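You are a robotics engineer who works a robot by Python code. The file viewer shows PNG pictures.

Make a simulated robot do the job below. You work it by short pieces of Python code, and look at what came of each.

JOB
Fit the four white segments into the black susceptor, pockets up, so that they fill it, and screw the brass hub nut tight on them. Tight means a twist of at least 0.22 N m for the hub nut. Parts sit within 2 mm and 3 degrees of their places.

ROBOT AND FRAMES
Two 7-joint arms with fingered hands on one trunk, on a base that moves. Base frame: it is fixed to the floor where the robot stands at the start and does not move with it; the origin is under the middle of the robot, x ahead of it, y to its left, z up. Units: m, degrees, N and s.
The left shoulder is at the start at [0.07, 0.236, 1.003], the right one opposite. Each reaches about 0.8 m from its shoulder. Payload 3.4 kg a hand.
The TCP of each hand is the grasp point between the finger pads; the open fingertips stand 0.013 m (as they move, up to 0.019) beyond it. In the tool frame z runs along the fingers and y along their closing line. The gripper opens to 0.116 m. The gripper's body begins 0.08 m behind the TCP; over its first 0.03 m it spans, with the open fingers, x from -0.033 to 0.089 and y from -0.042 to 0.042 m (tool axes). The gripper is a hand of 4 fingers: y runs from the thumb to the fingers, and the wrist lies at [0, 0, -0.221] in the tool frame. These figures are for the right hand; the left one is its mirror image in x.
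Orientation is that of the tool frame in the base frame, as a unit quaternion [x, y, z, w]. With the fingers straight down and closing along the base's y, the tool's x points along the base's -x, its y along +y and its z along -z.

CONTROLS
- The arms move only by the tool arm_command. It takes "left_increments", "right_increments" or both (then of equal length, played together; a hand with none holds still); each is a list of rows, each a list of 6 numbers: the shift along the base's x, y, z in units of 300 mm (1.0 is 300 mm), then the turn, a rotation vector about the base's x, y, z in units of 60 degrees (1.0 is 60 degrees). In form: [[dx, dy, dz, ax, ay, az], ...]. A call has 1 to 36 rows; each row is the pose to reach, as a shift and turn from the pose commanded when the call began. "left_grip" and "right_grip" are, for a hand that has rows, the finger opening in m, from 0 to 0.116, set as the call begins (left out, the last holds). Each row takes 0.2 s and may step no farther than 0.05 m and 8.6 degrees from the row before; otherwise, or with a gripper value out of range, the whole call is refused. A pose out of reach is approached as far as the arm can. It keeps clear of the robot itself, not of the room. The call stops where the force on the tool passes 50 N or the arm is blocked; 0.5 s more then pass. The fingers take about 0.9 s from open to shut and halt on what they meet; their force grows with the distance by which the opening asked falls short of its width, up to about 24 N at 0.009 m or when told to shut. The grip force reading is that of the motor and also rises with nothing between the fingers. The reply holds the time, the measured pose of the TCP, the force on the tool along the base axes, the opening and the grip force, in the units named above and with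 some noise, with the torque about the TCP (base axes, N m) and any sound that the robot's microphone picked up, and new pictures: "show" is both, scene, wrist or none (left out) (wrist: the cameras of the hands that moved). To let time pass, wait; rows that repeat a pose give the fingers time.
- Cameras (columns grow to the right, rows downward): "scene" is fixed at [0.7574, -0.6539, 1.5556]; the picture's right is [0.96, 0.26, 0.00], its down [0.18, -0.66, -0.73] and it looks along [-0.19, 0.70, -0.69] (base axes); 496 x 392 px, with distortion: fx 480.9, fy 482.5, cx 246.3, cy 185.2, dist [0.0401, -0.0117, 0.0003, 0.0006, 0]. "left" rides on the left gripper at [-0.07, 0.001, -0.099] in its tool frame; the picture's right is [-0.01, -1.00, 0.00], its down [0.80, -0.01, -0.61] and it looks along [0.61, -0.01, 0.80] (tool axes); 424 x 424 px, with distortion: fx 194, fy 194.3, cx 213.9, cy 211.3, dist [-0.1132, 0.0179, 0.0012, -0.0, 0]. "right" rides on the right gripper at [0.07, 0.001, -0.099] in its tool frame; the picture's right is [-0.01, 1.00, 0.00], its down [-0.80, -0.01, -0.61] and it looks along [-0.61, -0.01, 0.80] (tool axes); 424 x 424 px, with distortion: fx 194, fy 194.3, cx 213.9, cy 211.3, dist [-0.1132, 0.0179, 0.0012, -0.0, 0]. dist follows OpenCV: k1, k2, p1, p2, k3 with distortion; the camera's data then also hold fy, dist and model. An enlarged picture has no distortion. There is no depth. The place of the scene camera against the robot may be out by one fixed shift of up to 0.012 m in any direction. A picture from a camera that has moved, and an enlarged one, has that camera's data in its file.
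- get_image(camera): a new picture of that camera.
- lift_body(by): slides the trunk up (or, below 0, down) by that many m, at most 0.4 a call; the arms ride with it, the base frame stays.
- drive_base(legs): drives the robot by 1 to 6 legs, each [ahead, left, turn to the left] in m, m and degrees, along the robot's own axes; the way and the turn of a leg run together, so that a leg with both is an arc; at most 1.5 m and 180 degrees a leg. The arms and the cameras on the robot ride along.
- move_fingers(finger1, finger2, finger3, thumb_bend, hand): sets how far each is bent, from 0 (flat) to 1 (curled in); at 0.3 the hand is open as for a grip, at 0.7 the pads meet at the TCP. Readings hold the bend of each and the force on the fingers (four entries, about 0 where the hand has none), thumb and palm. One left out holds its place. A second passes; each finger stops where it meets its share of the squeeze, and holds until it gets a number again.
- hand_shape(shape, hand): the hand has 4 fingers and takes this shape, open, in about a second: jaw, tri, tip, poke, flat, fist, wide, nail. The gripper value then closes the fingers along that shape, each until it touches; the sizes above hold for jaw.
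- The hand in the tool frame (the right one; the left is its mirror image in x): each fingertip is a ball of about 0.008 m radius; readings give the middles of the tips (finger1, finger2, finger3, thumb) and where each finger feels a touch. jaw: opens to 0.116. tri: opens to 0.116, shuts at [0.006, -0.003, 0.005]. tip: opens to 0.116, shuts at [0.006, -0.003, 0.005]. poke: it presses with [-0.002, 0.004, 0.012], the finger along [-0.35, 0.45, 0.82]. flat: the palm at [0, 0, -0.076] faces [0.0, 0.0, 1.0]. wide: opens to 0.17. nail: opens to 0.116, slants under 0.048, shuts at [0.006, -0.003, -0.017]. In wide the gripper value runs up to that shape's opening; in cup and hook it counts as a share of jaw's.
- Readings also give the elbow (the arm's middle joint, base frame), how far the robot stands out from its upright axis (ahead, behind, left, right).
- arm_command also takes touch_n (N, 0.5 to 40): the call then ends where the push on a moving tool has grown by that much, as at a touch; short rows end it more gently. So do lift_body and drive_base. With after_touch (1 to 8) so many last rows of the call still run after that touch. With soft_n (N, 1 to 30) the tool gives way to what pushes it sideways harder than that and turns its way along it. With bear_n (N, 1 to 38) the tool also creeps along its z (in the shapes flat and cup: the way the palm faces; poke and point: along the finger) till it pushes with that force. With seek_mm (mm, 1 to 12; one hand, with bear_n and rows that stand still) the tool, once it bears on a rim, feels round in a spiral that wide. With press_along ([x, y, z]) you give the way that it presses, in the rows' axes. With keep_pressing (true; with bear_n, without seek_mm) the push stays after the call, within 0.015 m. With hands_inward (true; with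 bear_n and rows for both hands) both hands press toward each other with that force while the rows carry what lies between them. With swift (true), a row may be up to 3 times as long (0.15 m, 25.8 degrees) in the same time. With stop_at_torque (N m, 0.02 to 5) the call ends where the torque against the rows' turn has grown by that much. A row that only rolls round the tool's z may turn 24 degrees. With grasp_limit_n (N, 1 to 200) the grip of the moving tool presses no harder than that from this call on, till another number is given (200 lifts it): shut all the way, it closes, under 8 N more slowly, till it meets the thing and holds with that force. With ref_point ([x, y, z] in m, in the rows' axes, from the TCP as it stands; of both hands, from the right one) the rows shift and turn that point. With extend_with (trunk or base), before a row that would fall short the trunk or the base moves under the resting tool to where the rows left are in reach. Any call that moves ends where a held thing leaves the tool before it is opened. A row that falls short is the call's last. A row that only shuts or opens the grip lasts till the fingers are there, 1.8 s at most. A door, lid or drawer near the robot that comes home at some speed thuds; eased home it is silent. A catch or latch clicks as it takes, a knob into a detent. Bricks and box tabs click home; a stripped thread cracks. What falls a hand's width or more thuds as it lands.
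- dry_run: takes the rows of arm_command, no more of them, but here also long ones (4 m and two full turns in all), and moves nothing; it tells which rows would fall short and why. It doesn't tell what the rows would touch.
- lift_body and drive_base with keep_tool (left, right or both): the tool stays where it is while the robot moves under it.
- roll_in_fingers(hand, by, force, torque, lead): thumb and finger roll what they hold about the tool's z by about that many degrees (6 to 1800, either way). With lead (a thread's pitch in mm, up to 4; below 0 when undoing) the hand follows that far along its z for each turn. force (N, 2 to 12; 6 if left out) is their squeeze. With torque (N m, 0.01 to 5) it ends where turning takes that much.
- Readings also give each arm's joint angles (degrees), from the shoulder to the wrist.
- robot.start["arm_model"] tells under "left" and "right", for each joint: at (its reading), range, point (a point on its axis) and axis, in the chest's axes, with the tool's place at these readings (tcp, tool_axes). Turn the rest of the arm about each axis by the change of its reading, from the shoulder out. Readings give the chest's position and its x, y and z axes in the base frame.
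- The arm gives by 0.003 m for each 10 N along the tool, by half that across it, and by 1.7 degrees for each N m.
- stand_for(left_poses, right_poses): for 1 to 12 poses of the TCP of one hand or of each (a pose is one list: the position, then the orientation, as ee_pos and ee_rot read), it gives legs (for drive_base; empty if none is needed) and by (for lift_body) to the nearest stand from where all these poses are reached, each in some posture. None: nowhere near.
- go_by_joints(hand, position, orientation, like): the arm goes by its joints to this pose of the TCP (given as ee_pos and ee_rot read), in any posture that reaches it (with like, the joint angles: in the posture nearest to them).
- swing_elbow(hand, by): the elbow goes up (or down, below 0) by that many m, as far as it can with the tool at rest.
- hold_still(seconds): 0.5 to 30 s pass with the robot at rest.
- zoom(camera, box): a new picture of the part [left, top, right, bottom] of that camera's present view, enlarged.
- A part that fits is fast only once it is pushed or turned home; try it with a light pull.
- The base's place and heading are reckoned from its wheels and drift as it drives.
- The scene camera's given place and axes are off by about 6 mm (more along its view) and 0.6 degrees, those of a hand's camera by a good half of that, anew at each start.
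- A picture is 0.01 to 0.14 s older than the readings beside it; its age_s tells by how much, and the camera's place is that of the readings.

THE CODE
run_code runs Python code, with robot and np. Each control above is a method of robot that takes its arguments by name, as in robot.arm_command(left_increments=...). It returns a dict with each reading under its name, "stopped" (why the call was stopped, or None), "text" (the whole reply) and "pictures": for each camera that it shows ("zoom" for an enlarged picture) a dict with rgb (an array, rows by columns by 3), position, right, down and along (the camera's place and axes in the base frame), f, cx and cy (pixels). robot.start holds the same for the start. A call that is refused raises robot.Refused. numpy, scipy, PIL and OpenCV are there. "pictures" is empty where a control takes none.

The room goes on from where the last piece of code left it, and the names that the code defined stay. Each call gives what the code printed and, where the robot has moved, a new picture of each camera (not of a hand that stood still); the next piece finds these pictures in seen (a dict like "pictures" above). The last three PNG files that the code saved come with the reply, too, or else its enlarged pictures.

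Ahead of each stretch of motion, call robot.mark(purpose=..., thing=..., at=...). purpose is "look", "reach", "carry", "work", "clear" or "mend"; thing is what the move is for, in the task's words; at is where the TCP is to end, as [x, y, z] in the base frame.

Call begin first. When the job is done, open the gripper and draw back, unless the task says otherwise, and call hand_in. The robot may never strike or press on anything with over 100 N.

Request:
begin()

```text
The code runs in /workdir/runs/start0.
time_s: 0.0
left_ee_pos: [0.4254, 0.146, 1.1352]
left_ee_rot: [0.0, 1.0, 0.0, -0.001]
left_wrist_force: [-0.8, -0.1, -0.5]
left_moment: [0.01, -0.01, -0.02]
left_opening: 0.116
left_gripper_force: 0.1
left_shape: jaw
left_bend: [0.3, 0.3, 0.3, 0.3]
left_finger forces: [0.1, 0.0, 0.0, 0.0, 0.0, 0.0]
left_fingertips: [[-0.0188, 0.0658, 0.0047], [0.0193, 0.0661, 0.0043], [0.0194, -0.0651, 0.0044], [-0.0187, -0.0664, 0.0044]]
left_joint angles: [145.0, 24.6, -106.5, 68.4, -45.8, 115.2, -43.4]
left_elbow: [0.2272, 0.3252, 1.2114]
right_ee_pos: [0.4915, -0.1576, 1.1335]
right_ee_rot: [0.001, 1.0, 0.001, 0.0]
right_wrist_force: [-0.9, -0.1, 0.8]
right_moment: [-0.01, -0.02, -0.03]
right_opening: 0.1159
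right_gripper_force: 0.1
right_shape: jaw
right_bend: [0.3, 0.3, 0.3, 0.3]
right_finger forces: [0.0, 0.0, 0.1, 0.0, 0.0, 0.0]
right_fingertips: [[0.0188, 0.0656, 0.0048], [-0.0189, 0.0656, 0.0046], [-0.0189, -0.0657, 0.0056], [0.0188, -0.0661, 0.0048]]
right_joint angles: [142.1, 13.0, -119.6, 46.1, -43.5, 115.1, 120.1]
right_elbow: [0.247, -0.2741, 1.2092]
trunk travel left (down, up): [-0.509, 0.431]
robot x, y, heading: [0.0028, 0.0015, 0.1]
stands out: [0.541, 0.263, 0.399, 0.349]
chest position: [0.0031, 0.0002, 1.0026]
chest axes: [[1.0, 0.0, -0.0027], [0.0, 1.0, -0.0001], [0.0027, 0.0001, 1.0]]
at 0 s; pictures: scene, right, left
```

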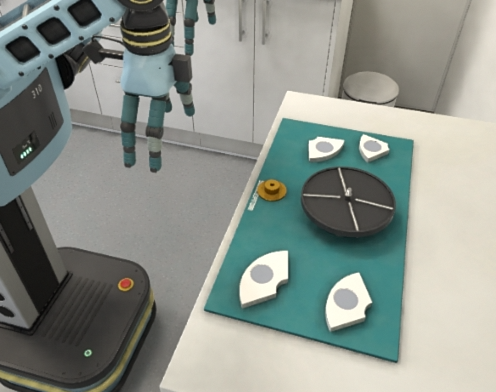

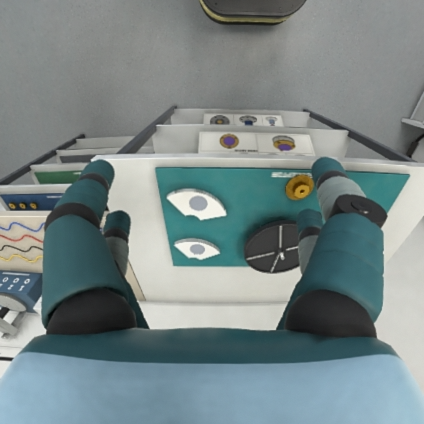

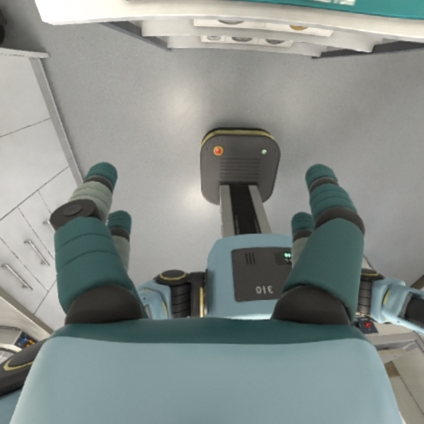

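```python
import numpy as np, cv2
from PIL import Image
print(robot.start.keys())
for k,v in robot.start['pictures'].items():
    print(k,{a:(b if a!='rgb' else b.shape) for a,b in v.items()})
print(robot.start['arm_model'])
def save(p,name):
    Image.fromarray(p['rgb']).save(name)
z1=robot.zoom(camera='scene',box=[290,155,410,250])
print(z1['text'])
p=z1['pictures']['zoom']; print({a:(b if a!='rgb' else b.shape) for a,b in p.items()})
save(p,'a.png')
z2=robot.zoom(camera='scene',box=[225,235,390,350]); save(z2['pictures']['zoom'],'b.png')
z3=robot.zoom(camera='scene',box=[235,160,305,220]); save(z3['pictures']['zoom'],'c.png')
```

```text
dict_keys(['stopped', 'text', 'time_s', 'left_ee_pos', 'left_ee_rot', 'left_wrist_force', 'left_moment', 'left_opening', 'left_gripper_force', 'left_shape', 'left_bend', 'left_finger forces', 'left_fingertips', 'left_joint angles', 'left_elbow', 'right_ee_pos', 'right_ee_rot', 'right_wrist_force', 'right_moment', 'right_opening', 'right_gripper_force', 'right_shape', 'right_bend', 'right_finger forces', 'right_fingertips', 'right_joint angles', 'right_elbow', 'trunk travel left (down, up)', 'robot x, y, heading', 'stands out', 'chest position', 'chest axes', 'pictures', 'arm_model'])
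scene {'position': array([ 0.7574, -0.6539,  1.5556]), 'right': array([0.965 , 0.2624, 0.    ]), 'down': array([ 0.1798, -0.6612, -0.7283]), 'along': array([-0.1911,  0.7028, -0.6852]), 'f': 480.9, 'cx': 246.3, 'cy': 185.2, 'fy': 482.5, 'dist': array([ 0.0401, -0.0117,  0.0003,  0.0006,  0.    ]), 'model': 'radial', 'age_s': 0.122, 'rgb': (392, 496, 3)}
right {'position': array([ 0.4211, -0.1577,  1.232 ]), 'right': array([ 9.3e-03,  1.0e+00, -8.0e-04]), 'down': array([ 0.7953, -0.0069,  0.6062]), 'along': array([ 0.6062, -0.0063, -0.7953]), 'f': 194.0, 'cx': 213.9, 'cy': 211.3, 'fy': 194.3, 'dist': array([-0.1132,  0.0179,  0.0012, -0.    ,  0.    ]), 'model': 'radial', 'age_s': 0.132, 'rgb': (424, 424, 3)}
left {'position': array([0.4967, 0.1461, 1.2347]), 'right': array([ 9.3e-03, -1.0e+00, -2.0e-04]), 'down': array([-0.7947, -0.0076,  0.6069]), 'along': array([-0.6069, -0.0054, -0.7947]), 'f': 194.0, 'cx': 213.9, 'cy': 211.3, 'fy': 194.3, 'dist': array([-0.1132,  0.0179,  0.0012, -0.    ,  0.    ]), 'model': 'radial', 'age_s': 0.121, 'rgb': (424, 424, 3)}
{'left': {'at': [144.96, 24.61, -106.51, 68.41, -45.77, 115.16, -43.4], 'range': [[-66.0, 170.0], [-23.0, 147.0], [-147.0, 147.0], [2.0, 144.0], [-164.0, 164.0], [-115.0, 115.0], [-172.0, 172.0]], 'point': [[0.0673, 0.1691, 0.0003], [0.0673, 0.236, 0.0003], [0.1099, 0.2702, 0.0615], [0.2227, 0.3249, 0.209], [0.292, 0.2813, 0.2687], [0.42, 0.1457, 0.357], [0.4203, 0.1457, 0.302]], 'axis': [[0.0, -1.0, -0.0001], [-0.8203, -0.0001, 0.5719], [-0.52, -0.4164, -0.7458], [0.7188, 0.2584, -0.6454], [-0.6204, 0.6573, -0.4278], [0.7262, 0.6875, 0.0032], [-0.0043, 0.0, 1.0]], 'slides': [False, False, False, False, False, False, False], 'tcp': [0.421, 0.1457, 0.1356], 'tool_axes': [[-1.0, -0.0005, -0.0043], [-0.0005, 1.0, 0.0],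 [0.0043, 0.0, -1.0]]}, 'right': {'at': [142.09, 13.04, -119.62, 46.08, -43.49, 115.1, 120.07], 'range': [[-66.0, 170.0], [-23.0, 147.0], [-147.0, 147.0], [2.0, 144.0], [-164.0, 164.0], [-115.0, 115.0], [-172.0, 172.0]], 'point': [[0.0673, -0.1693, 0.0003], [0.0673, -0.2362, 0.0002], [0.1162, -0.2547, 0.0634], [0.2451, -0.2736, 0.2067], [0.3232, -0.2511, 0.2671], [0.4845, -0.1575, 0.3554], [0.4848, -0.1575, 0.3004]], 'axis': [[0.0, -1.0, -0.0001], [0.7906, 0.0001, -0.6123], [0.5965, -0.2257, 0.7702], [-0.619, 0.4815, 0.6205], [0.7818, 0.4535, 0.428], [-0.5009, 0.8655, -0.0021], [0.0047, 0.0003, -1.0]], 'slides': [False, False, False, False, False, False, False], 'tcp': [0.4855, -0.1574, 0.134], 'tool_axes': [[-1.0, 0.0002, -0.0047], [0.0002, 1.0, 0.0003], [0.0047, 0.0003, -1.0]]}}
4.10 times; it has an f, cx and cy of its own
{'position': array([ 0.7574, -0.6539,  1.5556]), 'right': array([0.965 , 0.2624, 0.    ]), 'down': array([ 0.1798, -0.6612, -0.7283]), 'along': array([-0.1911,  0.7028, -0.6852]), 'f': 1973.0, 'cx': -175.5, 'cy': 123.3, 'age_s': 0.122, 'rgb': (388, 496, 3)}
at 0 s; pictures: a.png, b.png, c.png
```

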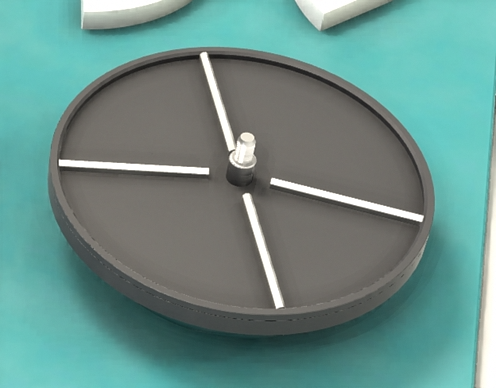

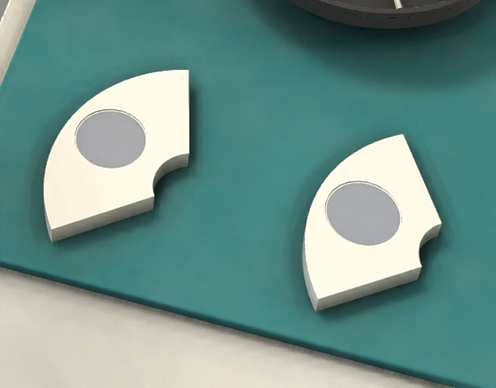

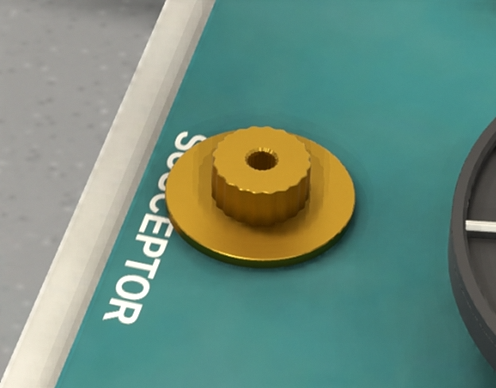

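```python
z4=robot.zoom(camera='scene',box=[298,115,400,180]); save(z4['pictures']['zoom'],'a.png')
z5=robot.zoom(camera='right',box=[150,160,330,290]); save(z5['pictures']['zoom'],'b.png')
z6=robot.zoom(camera='right',box=[190,105,320,160]); save(z6['pictures']['zoom'],'c.png')
```

```text
at 0 s; pictures: a.png, b.png, c.png
```

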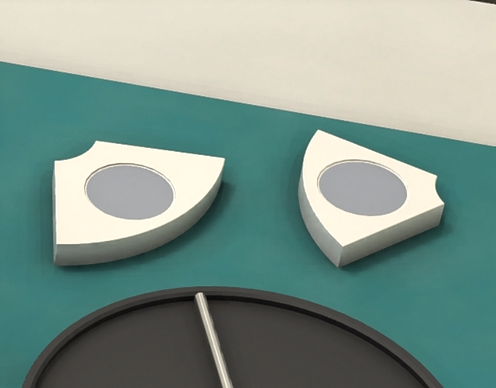

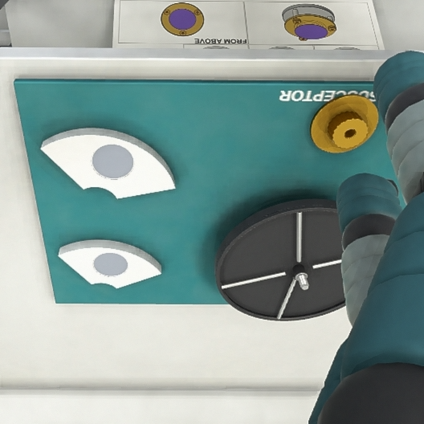

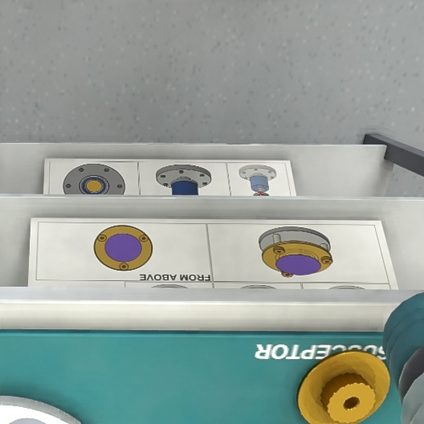

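```python
def ray(p,u,v):
    if 'dist' in p and p.get('dist') is not None:
        K=np.array([[p['f'],0,p['cx']],[0,p.get('fy',p['f']),p['cy']],[0,0,1]])
        xy=cv2.undistortPointsIter(np.array([[[u,v]]],float),K,np.array(p['dist']),None,None,(3,100,1e-9))[0,0]
    else:
        xy=((u-p['cx'])/p['f'],(v-p['cy'])/p.get('fy',p['f']))
    d=p['right']*xy[0]+p['down']*xy[1]+p['along']
    return np.array(p['position']),d/np.linalg.norm(d)
def onz(p,u,v,z):
    o,d=ray(p,u,v); return o+d*(z-o[2])/d[2]
def proj(p,P):
    P=np.atleast_2d(P)-p['position']
    x=P@p['right']/(P@p['along']); y=P@p['down']/(P@p['along'])
    if p.get('dist') is not None:
        k1,k2,p1,p2,k3=p['dist']; r2=x*x+y*y; s=1+k1*r2+k2*r2*r2+k3*r2**3
        x,y=x*s+2*p1*x*y+p2*(r2+2*x*x), y*s+p1*(r2+2*y*y)+2*p2*x*y
    return np.stack([x*p['f']+p['cx'],y*p.get('fy',p['f'])+p['cy']],1)
def tri(*obs):
    A=np.zeros((3,3));b=np.zeros(3);rs=[]
    for p,u,v in obs:
        o,d=ray(p,u,v);M=np.eye(3)-np.outer(d,d);A+=M;b+=M@o;rs.append((o,M))
    X=np.linalg.solve(A,b)
    return X,[round(float(np.linalg.norm(M@(X-o))),4) for o,M in rs]
def zoom(cam,box):
    return robot.zoom(camera=cam,box=[int(b) for b in box])['pictures']['zoom']
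def big(p,name,s=2):
    im=Image.fromarray(p['rgb']); im.resize((im.width*s,im.height*s),Image.LANCZOS).save(name)
np.set_printoptions(precision=4,suppress=True,linewidth=150)
S1=z1['pictures']['zoom'];S2=z2['pictures']['zoom'];S3=z3['pictures']['zoom'];S4=z4['pictures']['zoom']
R1=zoom('right',[160,180,235,265]); R2=zoom('right',[235,205,315,285]); R3=zoom('right',[265,160,330,215])
big(R1,'a.png');big(R2,'b.png');big(R3,'c.png')
R0=z5['pictures']['zoom']
print(tri((S3,262,159),(R0,351,133)))
print(tri((S1,246,137),(R0,305,286)))
print(tri((S2,188,70),(R0,175,188)))
print(tri((S2,51,228),(R0,41,148)))
print(tri((S2,402,134),(R0,161,274)))
print(tri((S2,317,297),(R0,58,254)))
sc=robot.start['pictures']['scene']
print(tri((sc,205,309),(R0,15,81)))
print(tri((sc,398,360),(R0,56,303)))
```

```text
(array([0.6238, 0.0218, 0.9061]), [0.0042, 0.0042])
(array([ 0.7706, -0.0021,  0.9547]), [0.0034, 0.0034])
(array([ 0.6854, -0.131 ,  0.9047]), [0.0041, 0.0041])
(array([ 0.6374, -0.2526,  0.9065]), [0.0044, 0.0044])
(array([ 0.8083, -0.1441,  0.9059]), [0.003, 0.003])
(array([ 0.7762, -0.2562,  0.9056]), [0.0044, 0.0044])
(array([ 0.5801, -0.268 ,  0.8917]), [0.005, 0.005])
(array([ 0.8773, -0.2748,  0.8938]), [0.0038, 0.0038])
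at 0 s; pictures: a.png, b.png, c.png
```

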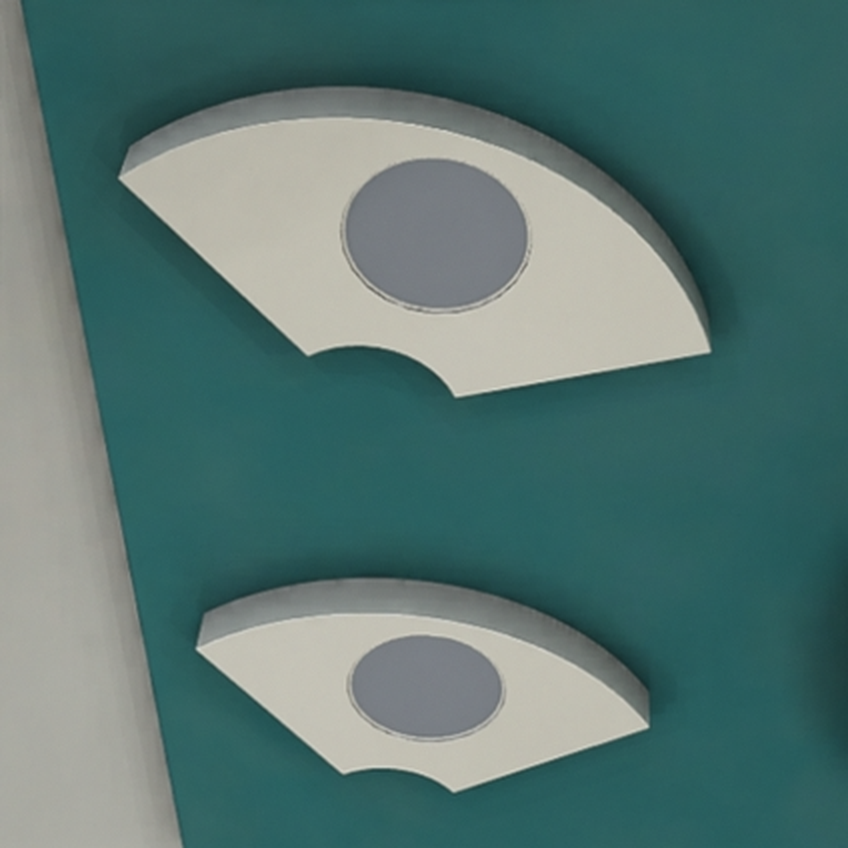

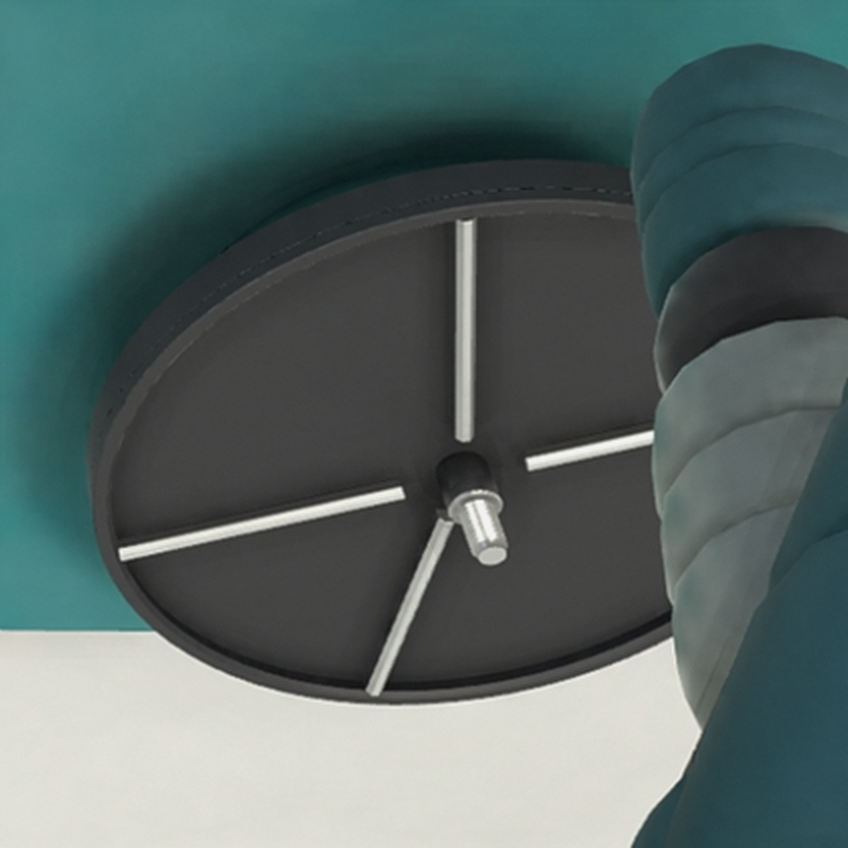

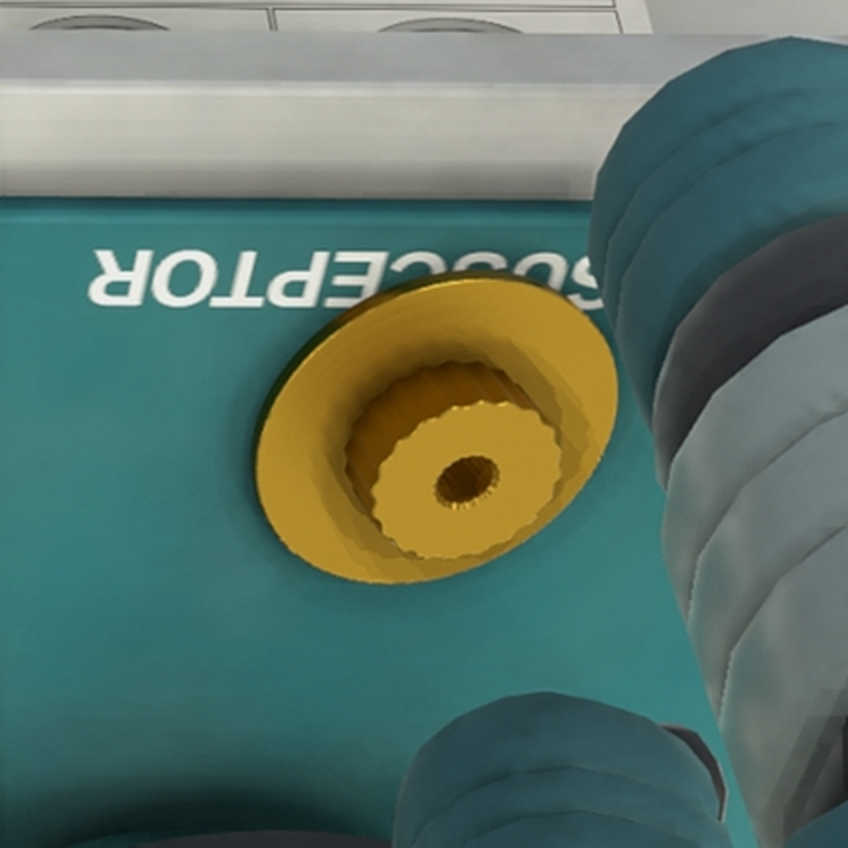

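```python
S5=zoom('scene',[308,162,391,228]); big(S5,'a.png',2)
S6=zoom('scene',[296,190,379,256]); big(S6,'b.png',2)
S7=zoom('scene',[105,70,215,180]); big(S7,'c.png',2)
from scipy.spatial.transform import Rotation as Rot
st=robot.start
for h in ['right','left']:
    R=Rot.from_quat(st[h+'_ee_rot']); T=np.array(st[h+'_ee_pos'])
    tips=T+R.apply(np.array(st[h+'_fingertips']))
    print(h,tips,proj(S7,tips)*2, proj(sc,tips))
```

```text
right [[ 0.4728 -0.092   1.1288]
 [ 0.5105 -0.092   1.129 ]
 [ 0.5103 -0.2233  1.1278]
 [ 0.4726 -0.2237  1.1286]] [[521.5033 297.7804]
 [684.4414 323.6296]
 [440.5054 719.1898]
 [255.6311 682.597 ]] [[163.7306 112.2825]
 [186.7819 115.9844]
 [152.3269 172.0266]
 [126.118  166.8288]]
left [[0.4442 0.2118 1.1305]
 [0.4061 0.2121 1.1309]
 [0.406  0.0809 1.1308]
 [0.4441 0.0796 1.1308]] [[ 839.1957 -321.5997]
 [ 711.7816 -339.2791]
 [ 535.674  -122.1635]
 [ 673.6489 -100.3867]] [[208.5437  24.0922]
 [190.4805  21.5241]
 [165.5962  52.5093]
 [185.1553  55.6683]]
at 0 s; pictures: a.png, b.png, c.png
```

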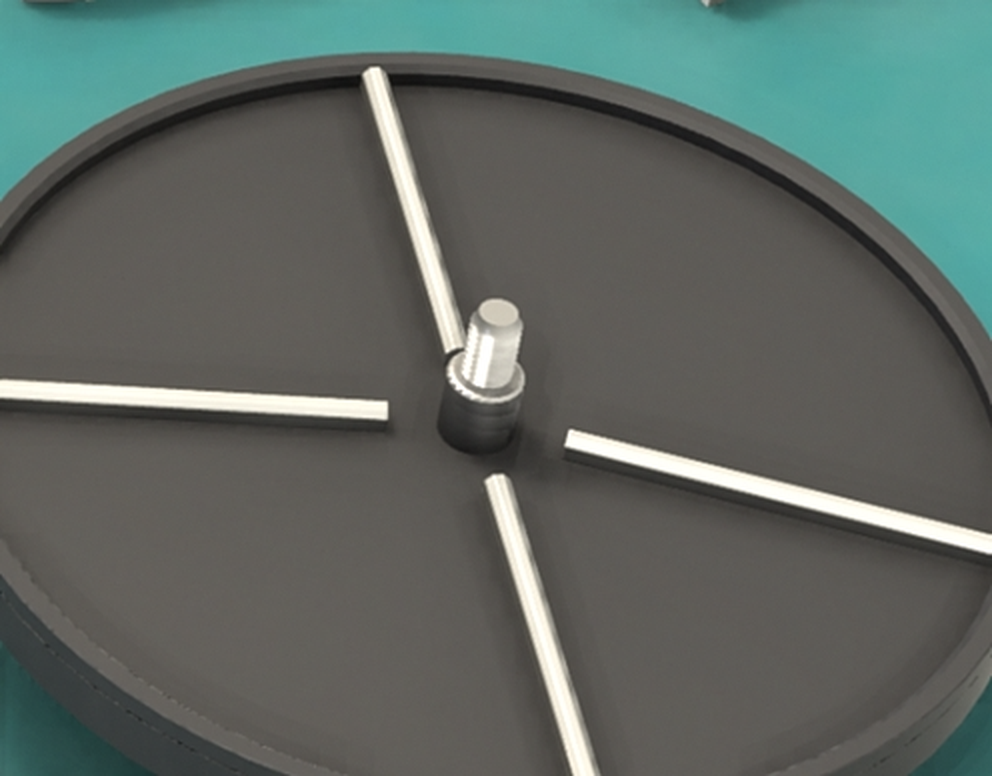

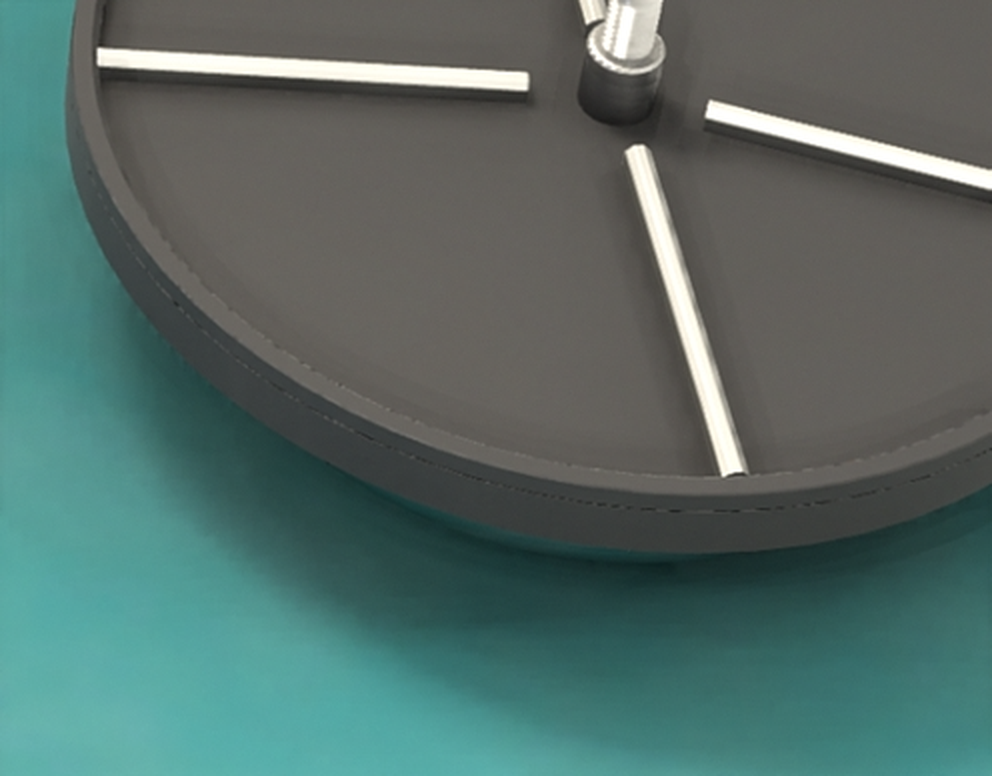

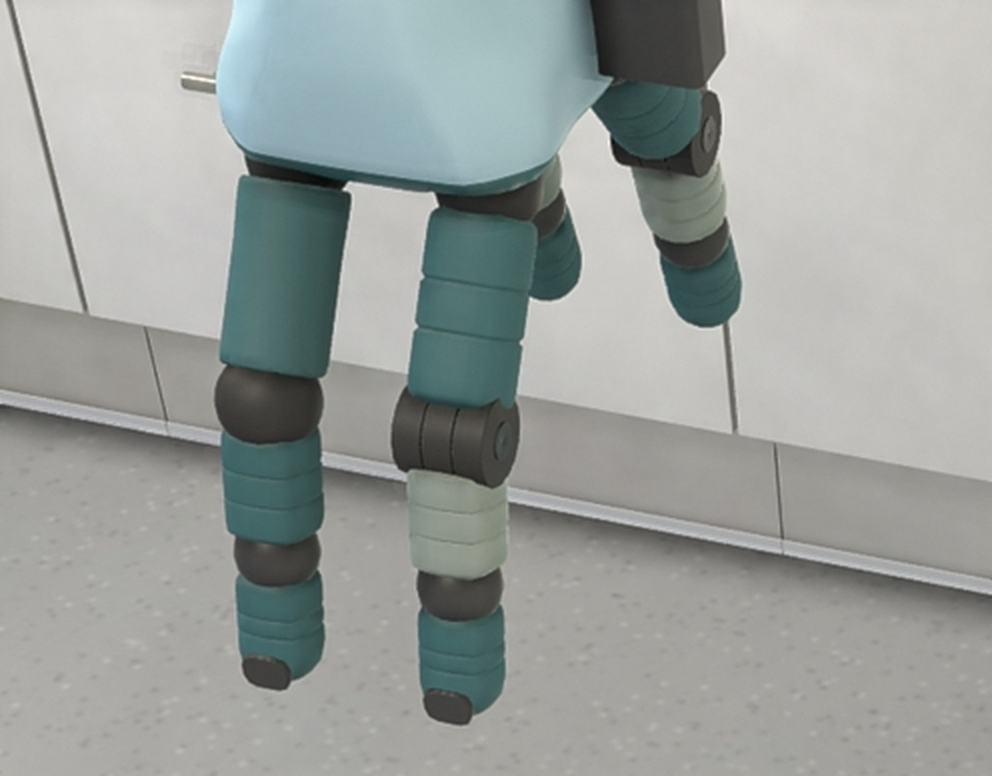

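```python
SA=zoom('scene',[225,245,308,311]); SB=zoom('scene',[310,268,393,334]); SC=zoom('scene',[305,115,395,180])
big(SA,'a.png');big(SB,'b.png');big(SC,'c.png')
z=0.905
def circ_center(p1,p2,p3,p4):
    # lines p1-p2 and p3-p4
    d1=p2-p1;d2=p4-p3
    t=np.linalg.solve(np.array([d1,-d2]).T,p3-p1); return p1+t[0]*d1
for name,p,pts in [('A_r',R1,np.array([(119,177),(308,356),(711,352),(456,397)])/2),('B_r',R1,np.array([(196,648),(344,774),(649,728),(454,793)])/2),
   ('A_s',S2,[(51,228),(153,197),(188,70),(189,154)]),('B_s',S2,[(317,297),(421,266),(402,134),(441,224)]),
   ('C_s',S4,[(56,244),(54,161),(224,158),(97,141)]),('D_s',S4,[(343,247),(444,204),(318,129),(437,175)])]:
    P=np.array([onz(p,u,v,z)[:2] for u,v in pts])
    c=circ_center(*P)
    a=[np.degrees(np.arctan2(*(P[i]-c)[::-1])) for i in (0,2)]
    print(name,c,np.linalg.norm(P-c,axis=1),a,(a[1]-a[0]+180)%360-180)
```

```text
A_r [ 0.6986 -0.2102] [0.0783 0.0202 0.0783 0.0205] [np.float64(-144.1799720196518), np.float64(102.32309637117989)] -113.49693160916831
B_r [ 0.8403 -0.2152] [0.0787 0.0201 0.0772 0.0195] [np.float64(-146.1436211366053), np.float64(116.42630248596186)] -97.43007637743284
A_s [ 0.7041 -0.2039] [0.0779 0.0209 0.0788 0.0206] [np.float64(-145.35875099083998), np.float64(102.18734393913931)] -112.45390507002071
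B_s [ 0.8435 -0.2099] [0.077  0.0192 0.0776 0.0192] [np.float64(-147.12498830431974), np.float64(115.65022344460034)] -97.22478825107993
C_s [0.6677 0.2044] [0.0769 0.019  0.0767 0.0198] [np.float64(-79.36379508327536), np.float64(2.5860823218640823)] 81.94987740513943
D_s [0.8545 0.214 ] [0.0765 0.019  0.0762 0.0185] [np.float64(-134.31015963684132), np.float64(159.6183871986925)] -66.07145316446622
at 0 s; pictures: a.png, b.png, c.png
```

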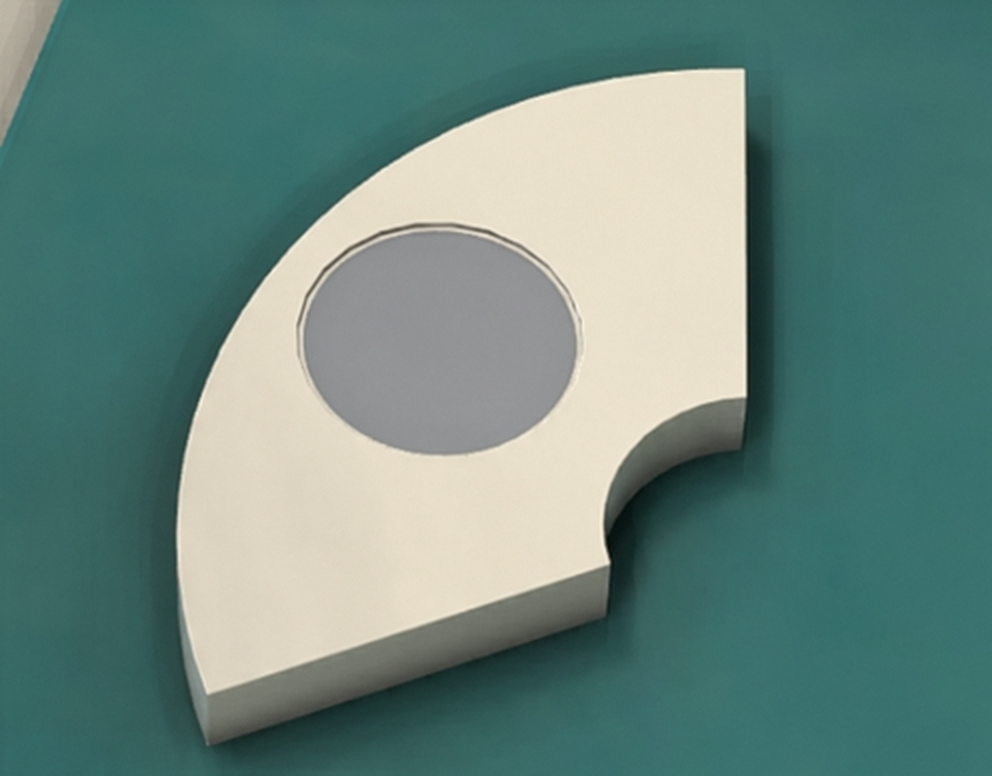

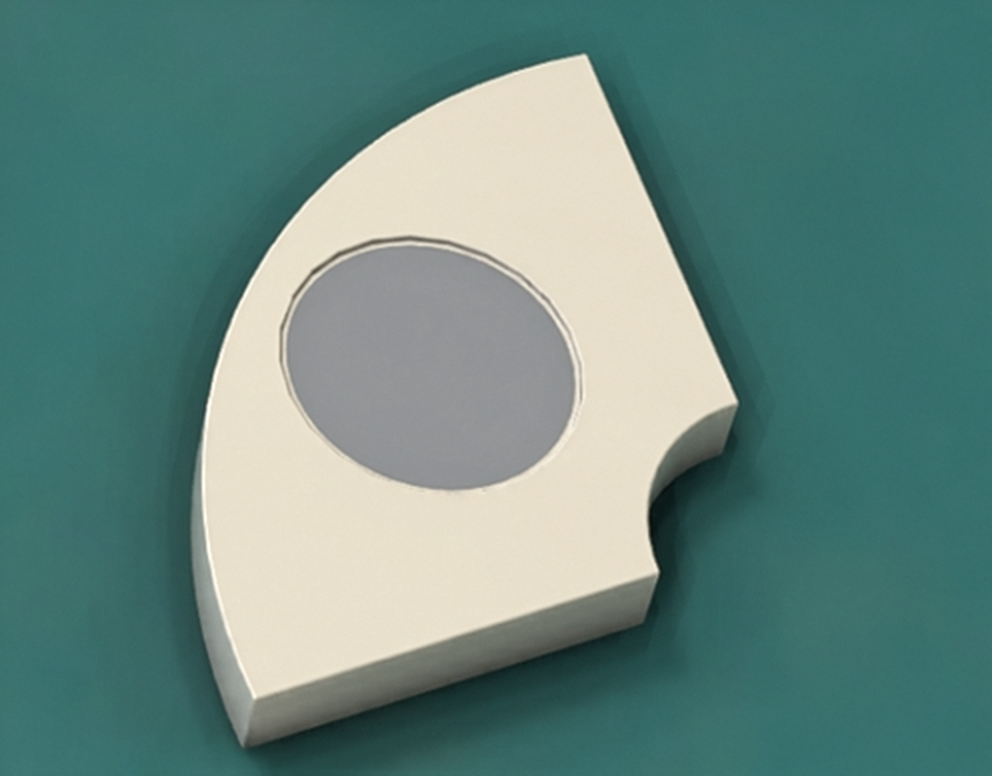

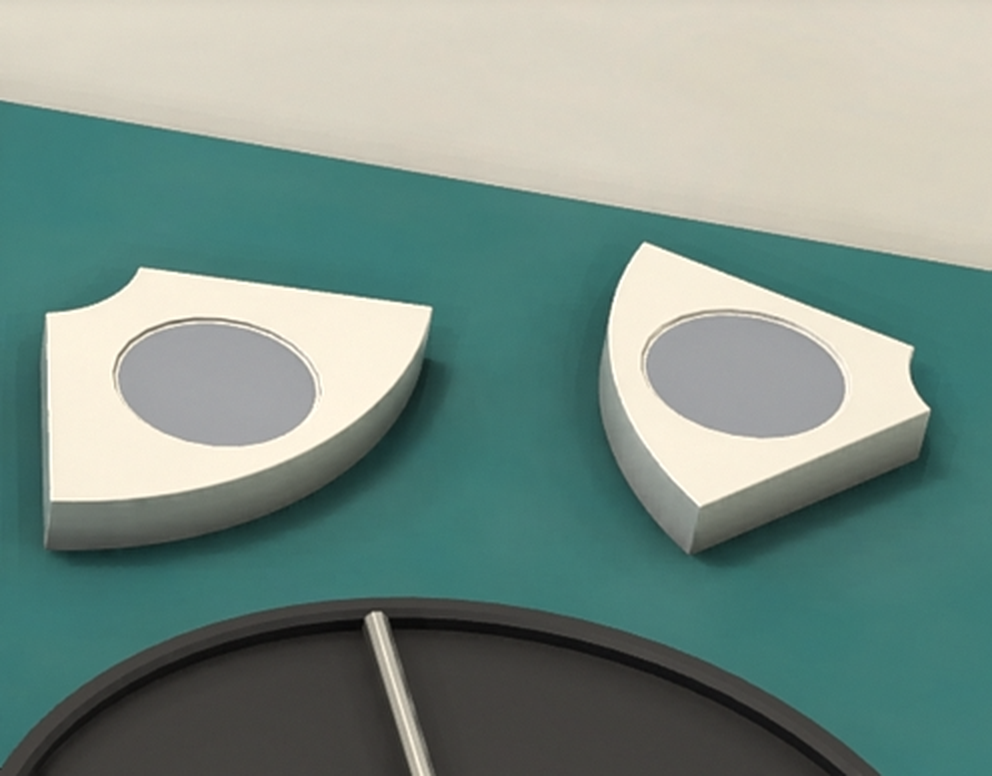

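```python
from scipy.optimize import least_squares
def corr(p,d):
    q=dict(p); R=Rot.from_rotvec(d[3:6])
    q['position']=np.array(p['position'])+d[:3]
    for k in('right','down','along'): q[k]=R.apply(p[k])
    return q
H=lambda *a: (np.array(a,float)+0.5)/2-0.5
obs={
'Ao1':[('s',SA,H(208,693)),('r',R1,H(119,177))],'Ao2':[('s',SA,H(745,69)),('r',R1,H(711,352))],
'Ai1':[('s',SA,H(610,564)),('r',R1,H(308,356))],'Ai2':[('s',SA,H(747,397)),('r',R1,H(456,397))],
'Ao1b':[('s',SA,H(208,745)),('r',R1,H(129,147))],
'Bo1':[('s',SB,H(255,698)),('r',R1,H(196,648))],'Bo2':[('s',SB,H(585,54)),('r',R1,H(649,728))],
'Bi1':[('s',SB,H(659,572)),('r',R1,H(344,774))],'Bi2':[('s',SB,H(738,404)),('r',R1,H(454,793))],
'Bo1b':[('s',SB,H(246,747)),('r',R1,H(204,613))],
'Wo':[('s',S6,H(98,56)),('r',R2,H(466,220))],'Wi':[('s',S6,H(529,80)),('r',R2,H(464,440))],
'So':[('s',S6,H(735,470)),('r',R2,H(120,555))],'Si':[('s',S6,H(638,147)),('r',R2,H(403,492))],
'Eo':[('s',S1,np.array([422.5,217])),('r',R2,H(374,693))],
'Ni':[('s',S5,H(455,347)),('r',R2,H(527,463))],
'stud':[('s',S5,H(498,312)),('r',R2,H(492,555))],
'nut':[('s',S3,np.array([262,159])),('r',R3,H(467,481))]}
names=list(obs)
X0=np.array([tri(*[(p,*uv) for c,p,uv in obs[n]])[0] for n in names])
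Rr=Rot.from_quat(st['right_ee_rot']); tipsR=np.array(st['right_ee_pos'])+Rr.apply(np.array([[.019,.066,.005],[-.019,.066,.005],[-.019,-.066,.005],[.019,-.066,.005]]))
tipuv=np.array([H(546,266),H(702,291),H(461,680),H(281,648)])
def res(x):
    ds,dr=x[:6],x[6:12];X=x[12:].reshape(-1,3);r=[]
    for n,P in zip(names,X):
        for c,p,uv in obs[n]:
            r+=list((proj(corr(p,ds if c=='s' else dr),P)[0]-uv)/1.0)
    r+=list(((proj(corr(S7,ds),tipsR)-tipuv)/4).ravel())
    r+=list(ds[:3]/0.008)+list(ds[3:]/0.007)+list(dr[:3]/0.002)+list(dr[3:]/0.004)
    zt=[X[names.index(n),2] for n in('Ao1','Ao2','Ai1','Ai2','Bo1','Bo2','Bi1','Bi2')]
    r+=list((zt-np.mean(zt))/0.0002)
    zt=[X[names.index(n),2] for n in('Wo','Wi','So','Si','Eo','Ni')]
    r+=list((zt-np.mean(zt))/0.0004)
    return np.array(r)
s=least_squares(res,np.r_[np.zeros(12),X0.ravel()],x_scale=0.001)
ds,dr=s.x[:6],s.x[6:12];X=dict(zip(names,s.x[12:].reshape(-1,3)))
print(ds,dr,np.abs(s.fun).max(),s.cost)
for n in names: print(n,X[n])
c=X['stud'][:2]
zr=X['Wo'][2]
P={'No':onz(corr(S5,ds),*H(373,68),zr),'Ei':onz(corr(S5,ds),*H(571,438),zr)}
X.update(P)
for n in 'WSEN':
    d=X[n+'o'][:2]-X[n+'i'][:2]
    print(n,np.degrees(np.arctan2(d[1],d[0])),np.linalg.norm(X[n+'o'][:2]-c),np.linalg.norm(X[n+'i'][:2]-c))
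```

```text
[ 0.0013 -0.0093  0.0024 -0.003  -0.0019  0.0047] [ 0.0034  0.0009 -0.0021  0.0013  0.0031 -0.0008] 1.7045975519603411 7.680858492265758
Ao1 [ 0.6396 -0.2558  0.8986]
Ao2 [ 0.6869 -0.1325  0.8986]
Ai1 [ 0.687  -0.2216  0.8986]
Ai2 [ 0.6992 -0.1896  0.8986]
Ao1b [ 0.6397 -0.2562  0.8867]
Bo1 [ 0.7805 -0.2588  0.8986]
Bo2 [ 0.811  -0.1452  0.8987]
Bi1 [ 0.8289 -0.2262  0.8986]
Bi2 [ 0.8368 -0.1975  0.8986]
Bo1b [ 0.7808 -0.2588  0.8864]
Wo [ 0.6916 -0.0199  0.9297]
Wi [ 0.7579 -0.0071  0.9298]
So [ 0.7975 -0.0809  0.93  ]
Si [ 0.776  -0.0174  0.9298]
Eo [ 0.8525 -0.0112  0.93  ]
Ni [0.7662 0.0093 0.9299]
stud [ 0.7714 -0.0041  0.9515]
nut [0.6237 0.0184 0.9032]
W -169.10808159225684 0.08135728212424194 0.0138615758052421
S -71.27137818500861 0.08107683241567631 0.01408534305186986
E -4.457528552138359 0.08143068756057426 0.01488368470613668
N 108.49729427501784 0.08165993861909965 0.014402748581754036
at 0 s; pictures: none, as the robot has not moved
```

```python
robot.mark(purpose='reach',thing='white segment (widest)',at=[0.66,-0.195,0.90])
r=robot.hand_shape(shape='tri',hand='right'); print(r['text'])
Z=zoom('scene',[105,70,215,180]); big(Z,'a.png',2)
```

```text
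time_s: 0.9
left_ee_pos: [0.4257, 0.1458, 1.1347]
left_ee_rot: [0.0, 1.0, 0.0, -0.001]
left_wrist_force: [-0.2, 0.0, -0.3]
left_moment: [0.03, -0.02, -0.01]
left_opening: 0.116
left_gripper_force: 0.0
left_shape: jaw
left_bend: [0.3, 0.3, 0.3, 0.3]
left_finger forces: [0.0, 0.1, 0.1, 0.0, 0.1, 0.0]
left_fingertips: [[-0.0188, 0.0658, 0.0047], [0.0193, 0.0661, 0.0043], [0.0194, -0.0651, 0.0044], [-0.0187, -0.0664, 0.0044]]
left_joint angles: [144.9, 24.6, -106.5, 68.4, -45.8, 115.1, -43.4]
left_elbow: [0.2272, 0.3252, 1.2114]
right_ee_pos: [0.492, -0.1577, 1.1331]
right_ee_rot: [0.001, 1.0, 0.001, -0.001]
right_wrist_force: [0.2, -0.2, 0.3]
right_moment: [-0.02, -0.01, -0.01]
right_opening: 0.1159
right_gripper_force: 0.1
right_shape: tri
right_bend: [0.3, 0.3, 0.3, 0.3]
right_finger forces: [0.0, 0.0, 0.0, 0.0, 0.0, 0.0]
right_fingertips: [[0.0188, 0.0656, 0.0048], [-0.0189, 0.0656, 0.0046], [-0.0189, -0.0657, 0.0056], [0.0188, -0.0661, 0.0048]]
right_joint angles: [142.0, 13.0, -119.6, 45.9, -43.5, 115.1, 120.0]
right_elbow: [0.2519, -0.2742, 1.2078]
trunk travel left (down, up): [-0.509, 0.431]
robot x, y, heading: [0.0028, 0.0015, 0.1]
stands out: [0.542, 0.263, 0.399, 0.349]
chest position: [0.0031, 0.0002, 1.0026]
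chest axes: [[1.0, 0.0, -0.0027], [0.0, 1.0, -0.0001], [0.0027, 0.0001, 1.0]]
at 1 s; pictures: scene, a.png
```

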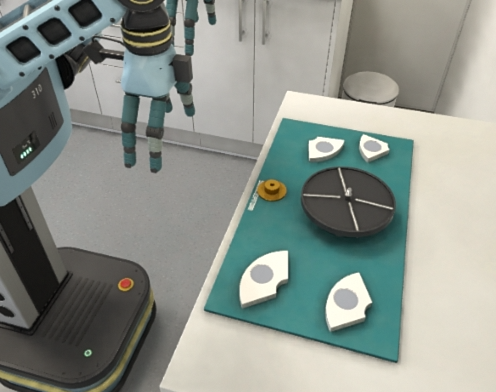

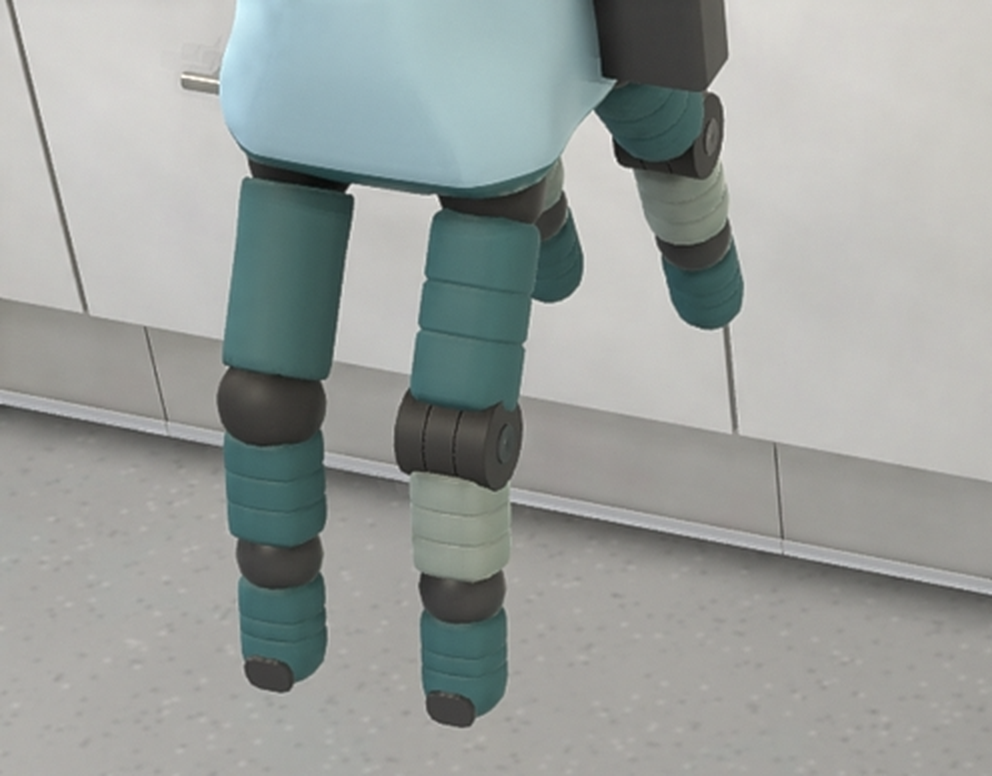

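```python
Lp=st['pictures']['left'];Rp=st['pictures']['right']
print(tri((Lp,165,48),(Rp,305,110)),tri((Lp,318,55),(Rp,176,106)))
print('base front',onz(Rp,250,24,0.1),onz(Lp,240,128,0.25),onz(sc,157,300,0.2))
print('table edge',onz(sc,162,388,0.885),onz(sc,287,92,0.885))
def Rdown(psi):
    # fingers down; tool +y points along base angle psi (deg)
    a=np.radians(psi); y=np.array([np.cos(a),np.sin(a),0]); zz=np.array([0,0,-1.]); return Rot.from_matrix(np.array([np.cross(y,zz),y,zz]).T)
def pose(p,psi): return list(map(float,p))+list(map(float,Rdown(psi).as_quat()))
u=lambda a: np.array([np.cos(np.radians(a)),np.sin(np.radians(a))])
seg={'A':(np.array([0.707,-0.211]),159.,52.),'B':(np.array([0.848,-0.215]),165.,239.8),'C':(np.array([0.666,0.204]),-38.4,149.7),'D':(np.array([0.858,0.214]),-167.3,-37.9)}
C0=np.array([0.7715,-0.004])
RP=[];LP=[]
for n,(c,b,t) in seg.items():
    g=c+0.051*u(b);q=C0+0.051*u(t)
    L=RP if n in 'AB' else LP
    L+= [pose([*g,0.90],b+180),pose([*q,0.94],t+180),pose([*q,1.0],t+180)]
    print(n,g,q)
RP+=[pose([0.624,0.018,0.9],90),pose([*C0,0.96],90)]
r=robot.stand_for(left_poses=LP,right_poses=RP);print(r['text'])
L1=zoom('left',[130,0,350,70]);big(L1,'a.png')
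```

```text
(array([ 0.6188,  0.4166, -0.0781]), [0.0013, 0.0013]) (array([ 0.5887, -0.3683,  0.08  ]), [0.0106, 0.0106])
base front [0.2194 0.0066 0.1   ] [0.259  0.0163 0.25  ] [0.2405 0.1322 0.2   ]
table edge [ 0.5647 -0.3953  0.885 ] [0.5798 0.3955 0.885 ]
A [ 0.6594 -0.1927] [0.8029 0.0362]
B [ 0.7987 -0.2018] [ 0.7458 -0.0481]
C [0.706  0.1723] [0.7275 0.0217]
D [0.8082 0.2028] [ 0.8117 -0.0353]
legs: [[0.3, 0.0, 0.0]]
by: 0.2
at 1 s; pictures: scene, a.png
```

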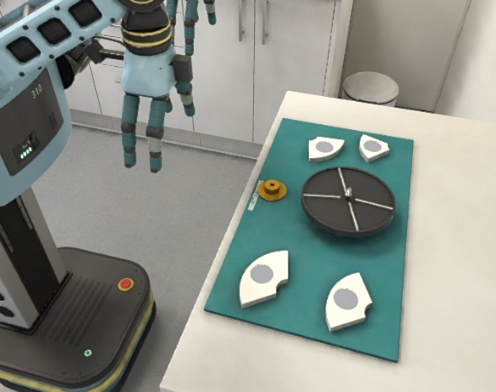

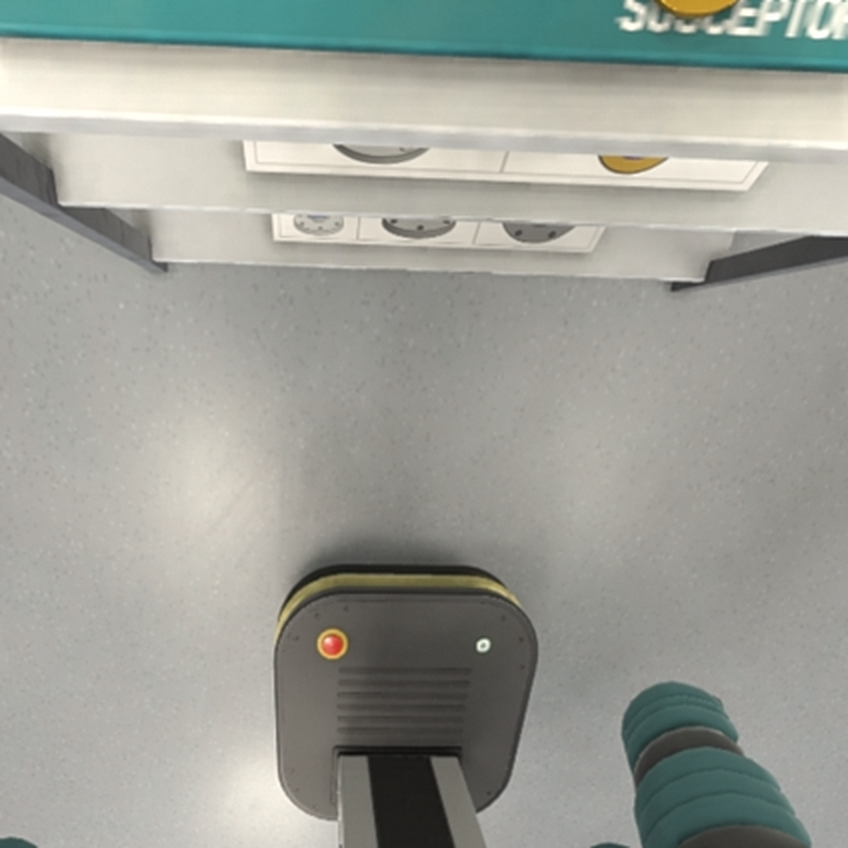

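```python
AM=st['arm_model']
def fk(h,q,chest):
    m=AM[h];R=np.eye(3);t=np.zeros(3);pts=[]
    for i in range(7):
        a=np.array(m['axis'][i]);a=a/np.linalg.norm(a);p=np.array(m['point'][i])
        pts.append(R@p+t+chest)
        Ri=Rot.from_rotvec(a*np.radians(q[i]-m['at'][i])).as_matrix()
        t=R@(p-Ri@p)+t;R=R@Ri
    return R@np.array(m['tcp'])+t+chest,R@np.array(m['tool_axes']).T,pts
def ik(h,P,Rm,chest,q0,w=0.002):
    rg=np.array(AM[h]['range']);mid=rg.mean(1);half=(rg[:,1]-rg[:,0])/2
    def f(q):
        p,R,_=fk(h,q,chest)
        return np.r_[(p-P)*10,Rot.from_matrix(R@Rm.T).as_rotvec(),w*10*((q-mid)/half)**3,w*0.02*(q-q0)]
    s=least_squares(f,np.clip(q0,rg[:,0]+.1,rg[:,1]-.1),bounds=(rg[:,0],rg[:,1]))
    return s.x,np.linalg.norm(s.fun[:3])/10,np.degrees(np.linalg.norm(s.fun[3:6]))
for dx,dz in [(0.26,0.15),(0.26,0.2),(0.28,0.2),(0.28,0.25)]:
    chest=np.array([0.003+dx,0,1.0026+dz]);print('--',dx,dz)
    for n,(c,b,t) in seg.items():
        h='right' if n in 'AB' else 'left'
        g=c+0.051*u(b);q=C0+0.051*u(t)
        for nm,P,psi in(('g',[*g,0.90],b),('p',[*q,0.94],t)):
            qq,e,ea=ik(h,np.array(P),Rdown(90).as_matrix(),chest,np.array(AM[h]['at']))
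            print(n,nm,qq.round(0),round(e,4),round(ea,1))
```

```text
-- 0.26 0.15
A g [ 92.  57. -98. 121. -92.  84. 154.] 0.0 0.0
A p [  97.   -4. -101.   51.  -78.   85.  144.] 0.0 0.0
B g [  94.   39. -101.   83.  -86.   82.  133.] 0.0 0.0
B p [ 105.   20. -108.   88.  -75.   78.  154.] 0.0 0.0
C g [  94.   48. -101.  109.  -90.   82.  -29.] 0.0 0.0
C p [ 102.   18. -103.   89.  -79.   81.  -21.] 0.0 0.0
D g [  93.   38. -100.   80.  -86.   82.  -48.] 0.0 0.0
D p [ 95.  -5. -98.  47. -80.  87. -39.] 0.0 0.0
-- 0.26 0.2
A g [  79.   57.  -93.  119. -101.   82.  154.] 0.0 0.0
A p [ 89.  -4. -99.  50. -84.  83. 144.] 0.0 0.0
B g [ 86.  38. -98.  81. -92.  79. 133.] 0.0 0.0
B p [  96.   21. -105.   87.  -84.   78.  155.] 0.0 0.0
C g [ 86.  47. -99. 107. -97.  79. -29.] 0.0 0.0
C p [  94.   18. -102.   89.  -86.   79.  -20.] 0.0 0.0
D g [ 86.  37. -98.  78. -91.  79. -49.] 0.0 0.0
D p [ 88.  -5. -97.  46. -86.  84. -39.] 0.0 0.0
-- 0.28 0.2
A g [  77.   59.  -92.  124. -103.   83.  156.] 0.0 0.0
A p [  91.   -0. -101.   59.  -83.   81.  149.] 0.0 0.0
B g [ 85.  42. -98.  87. -93.  79. 136.] 0.0 0.0
B p [  97.   22. -105.   93.  -84.   77.  159.] 0.0 0.0
C g [ 85.  50. -99. 112. -98.  79. -26.] 0.0 0.0
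C p [  95.   19. -103.   94.  -86.   79.  -16.] 0.0 0.0
D g [ 86.  40. -98.  84. -92.  79. -45.] 0.0 0.0
D p [ 90.  -1. -99.  56. -85.  83. -33.] 0.0 0.0
-- 0.28 0.25
A g [  63.   57.  -86.  120. -112.   81.  154.] 0.0 0.0
A p [ 83.  -1. -98.  56. -91.  80. 148.] 0.0 0.0
B g [ 77.  40. -95.  84. -98.  76. 135.] 0.0 0.0
B p [  85.   22. -100.   90.  -95.   78.  159.] 0.0 0.0
C g [  77.   48.  -98.  108. -105.   76.  -27.] 0.0 0.0
C p [  87.   19. -103.   92.  -93.   77.  -16.] 0.0 0.0
D g [ 78.  38. -97.  81. -97.  75. -46.] 0.0 0.0
D p [ 83.  -3. -98.  53. -91.  80. -34.] 0.0 0.0
at 1 s; pictures: none, as the robot has not moved
```

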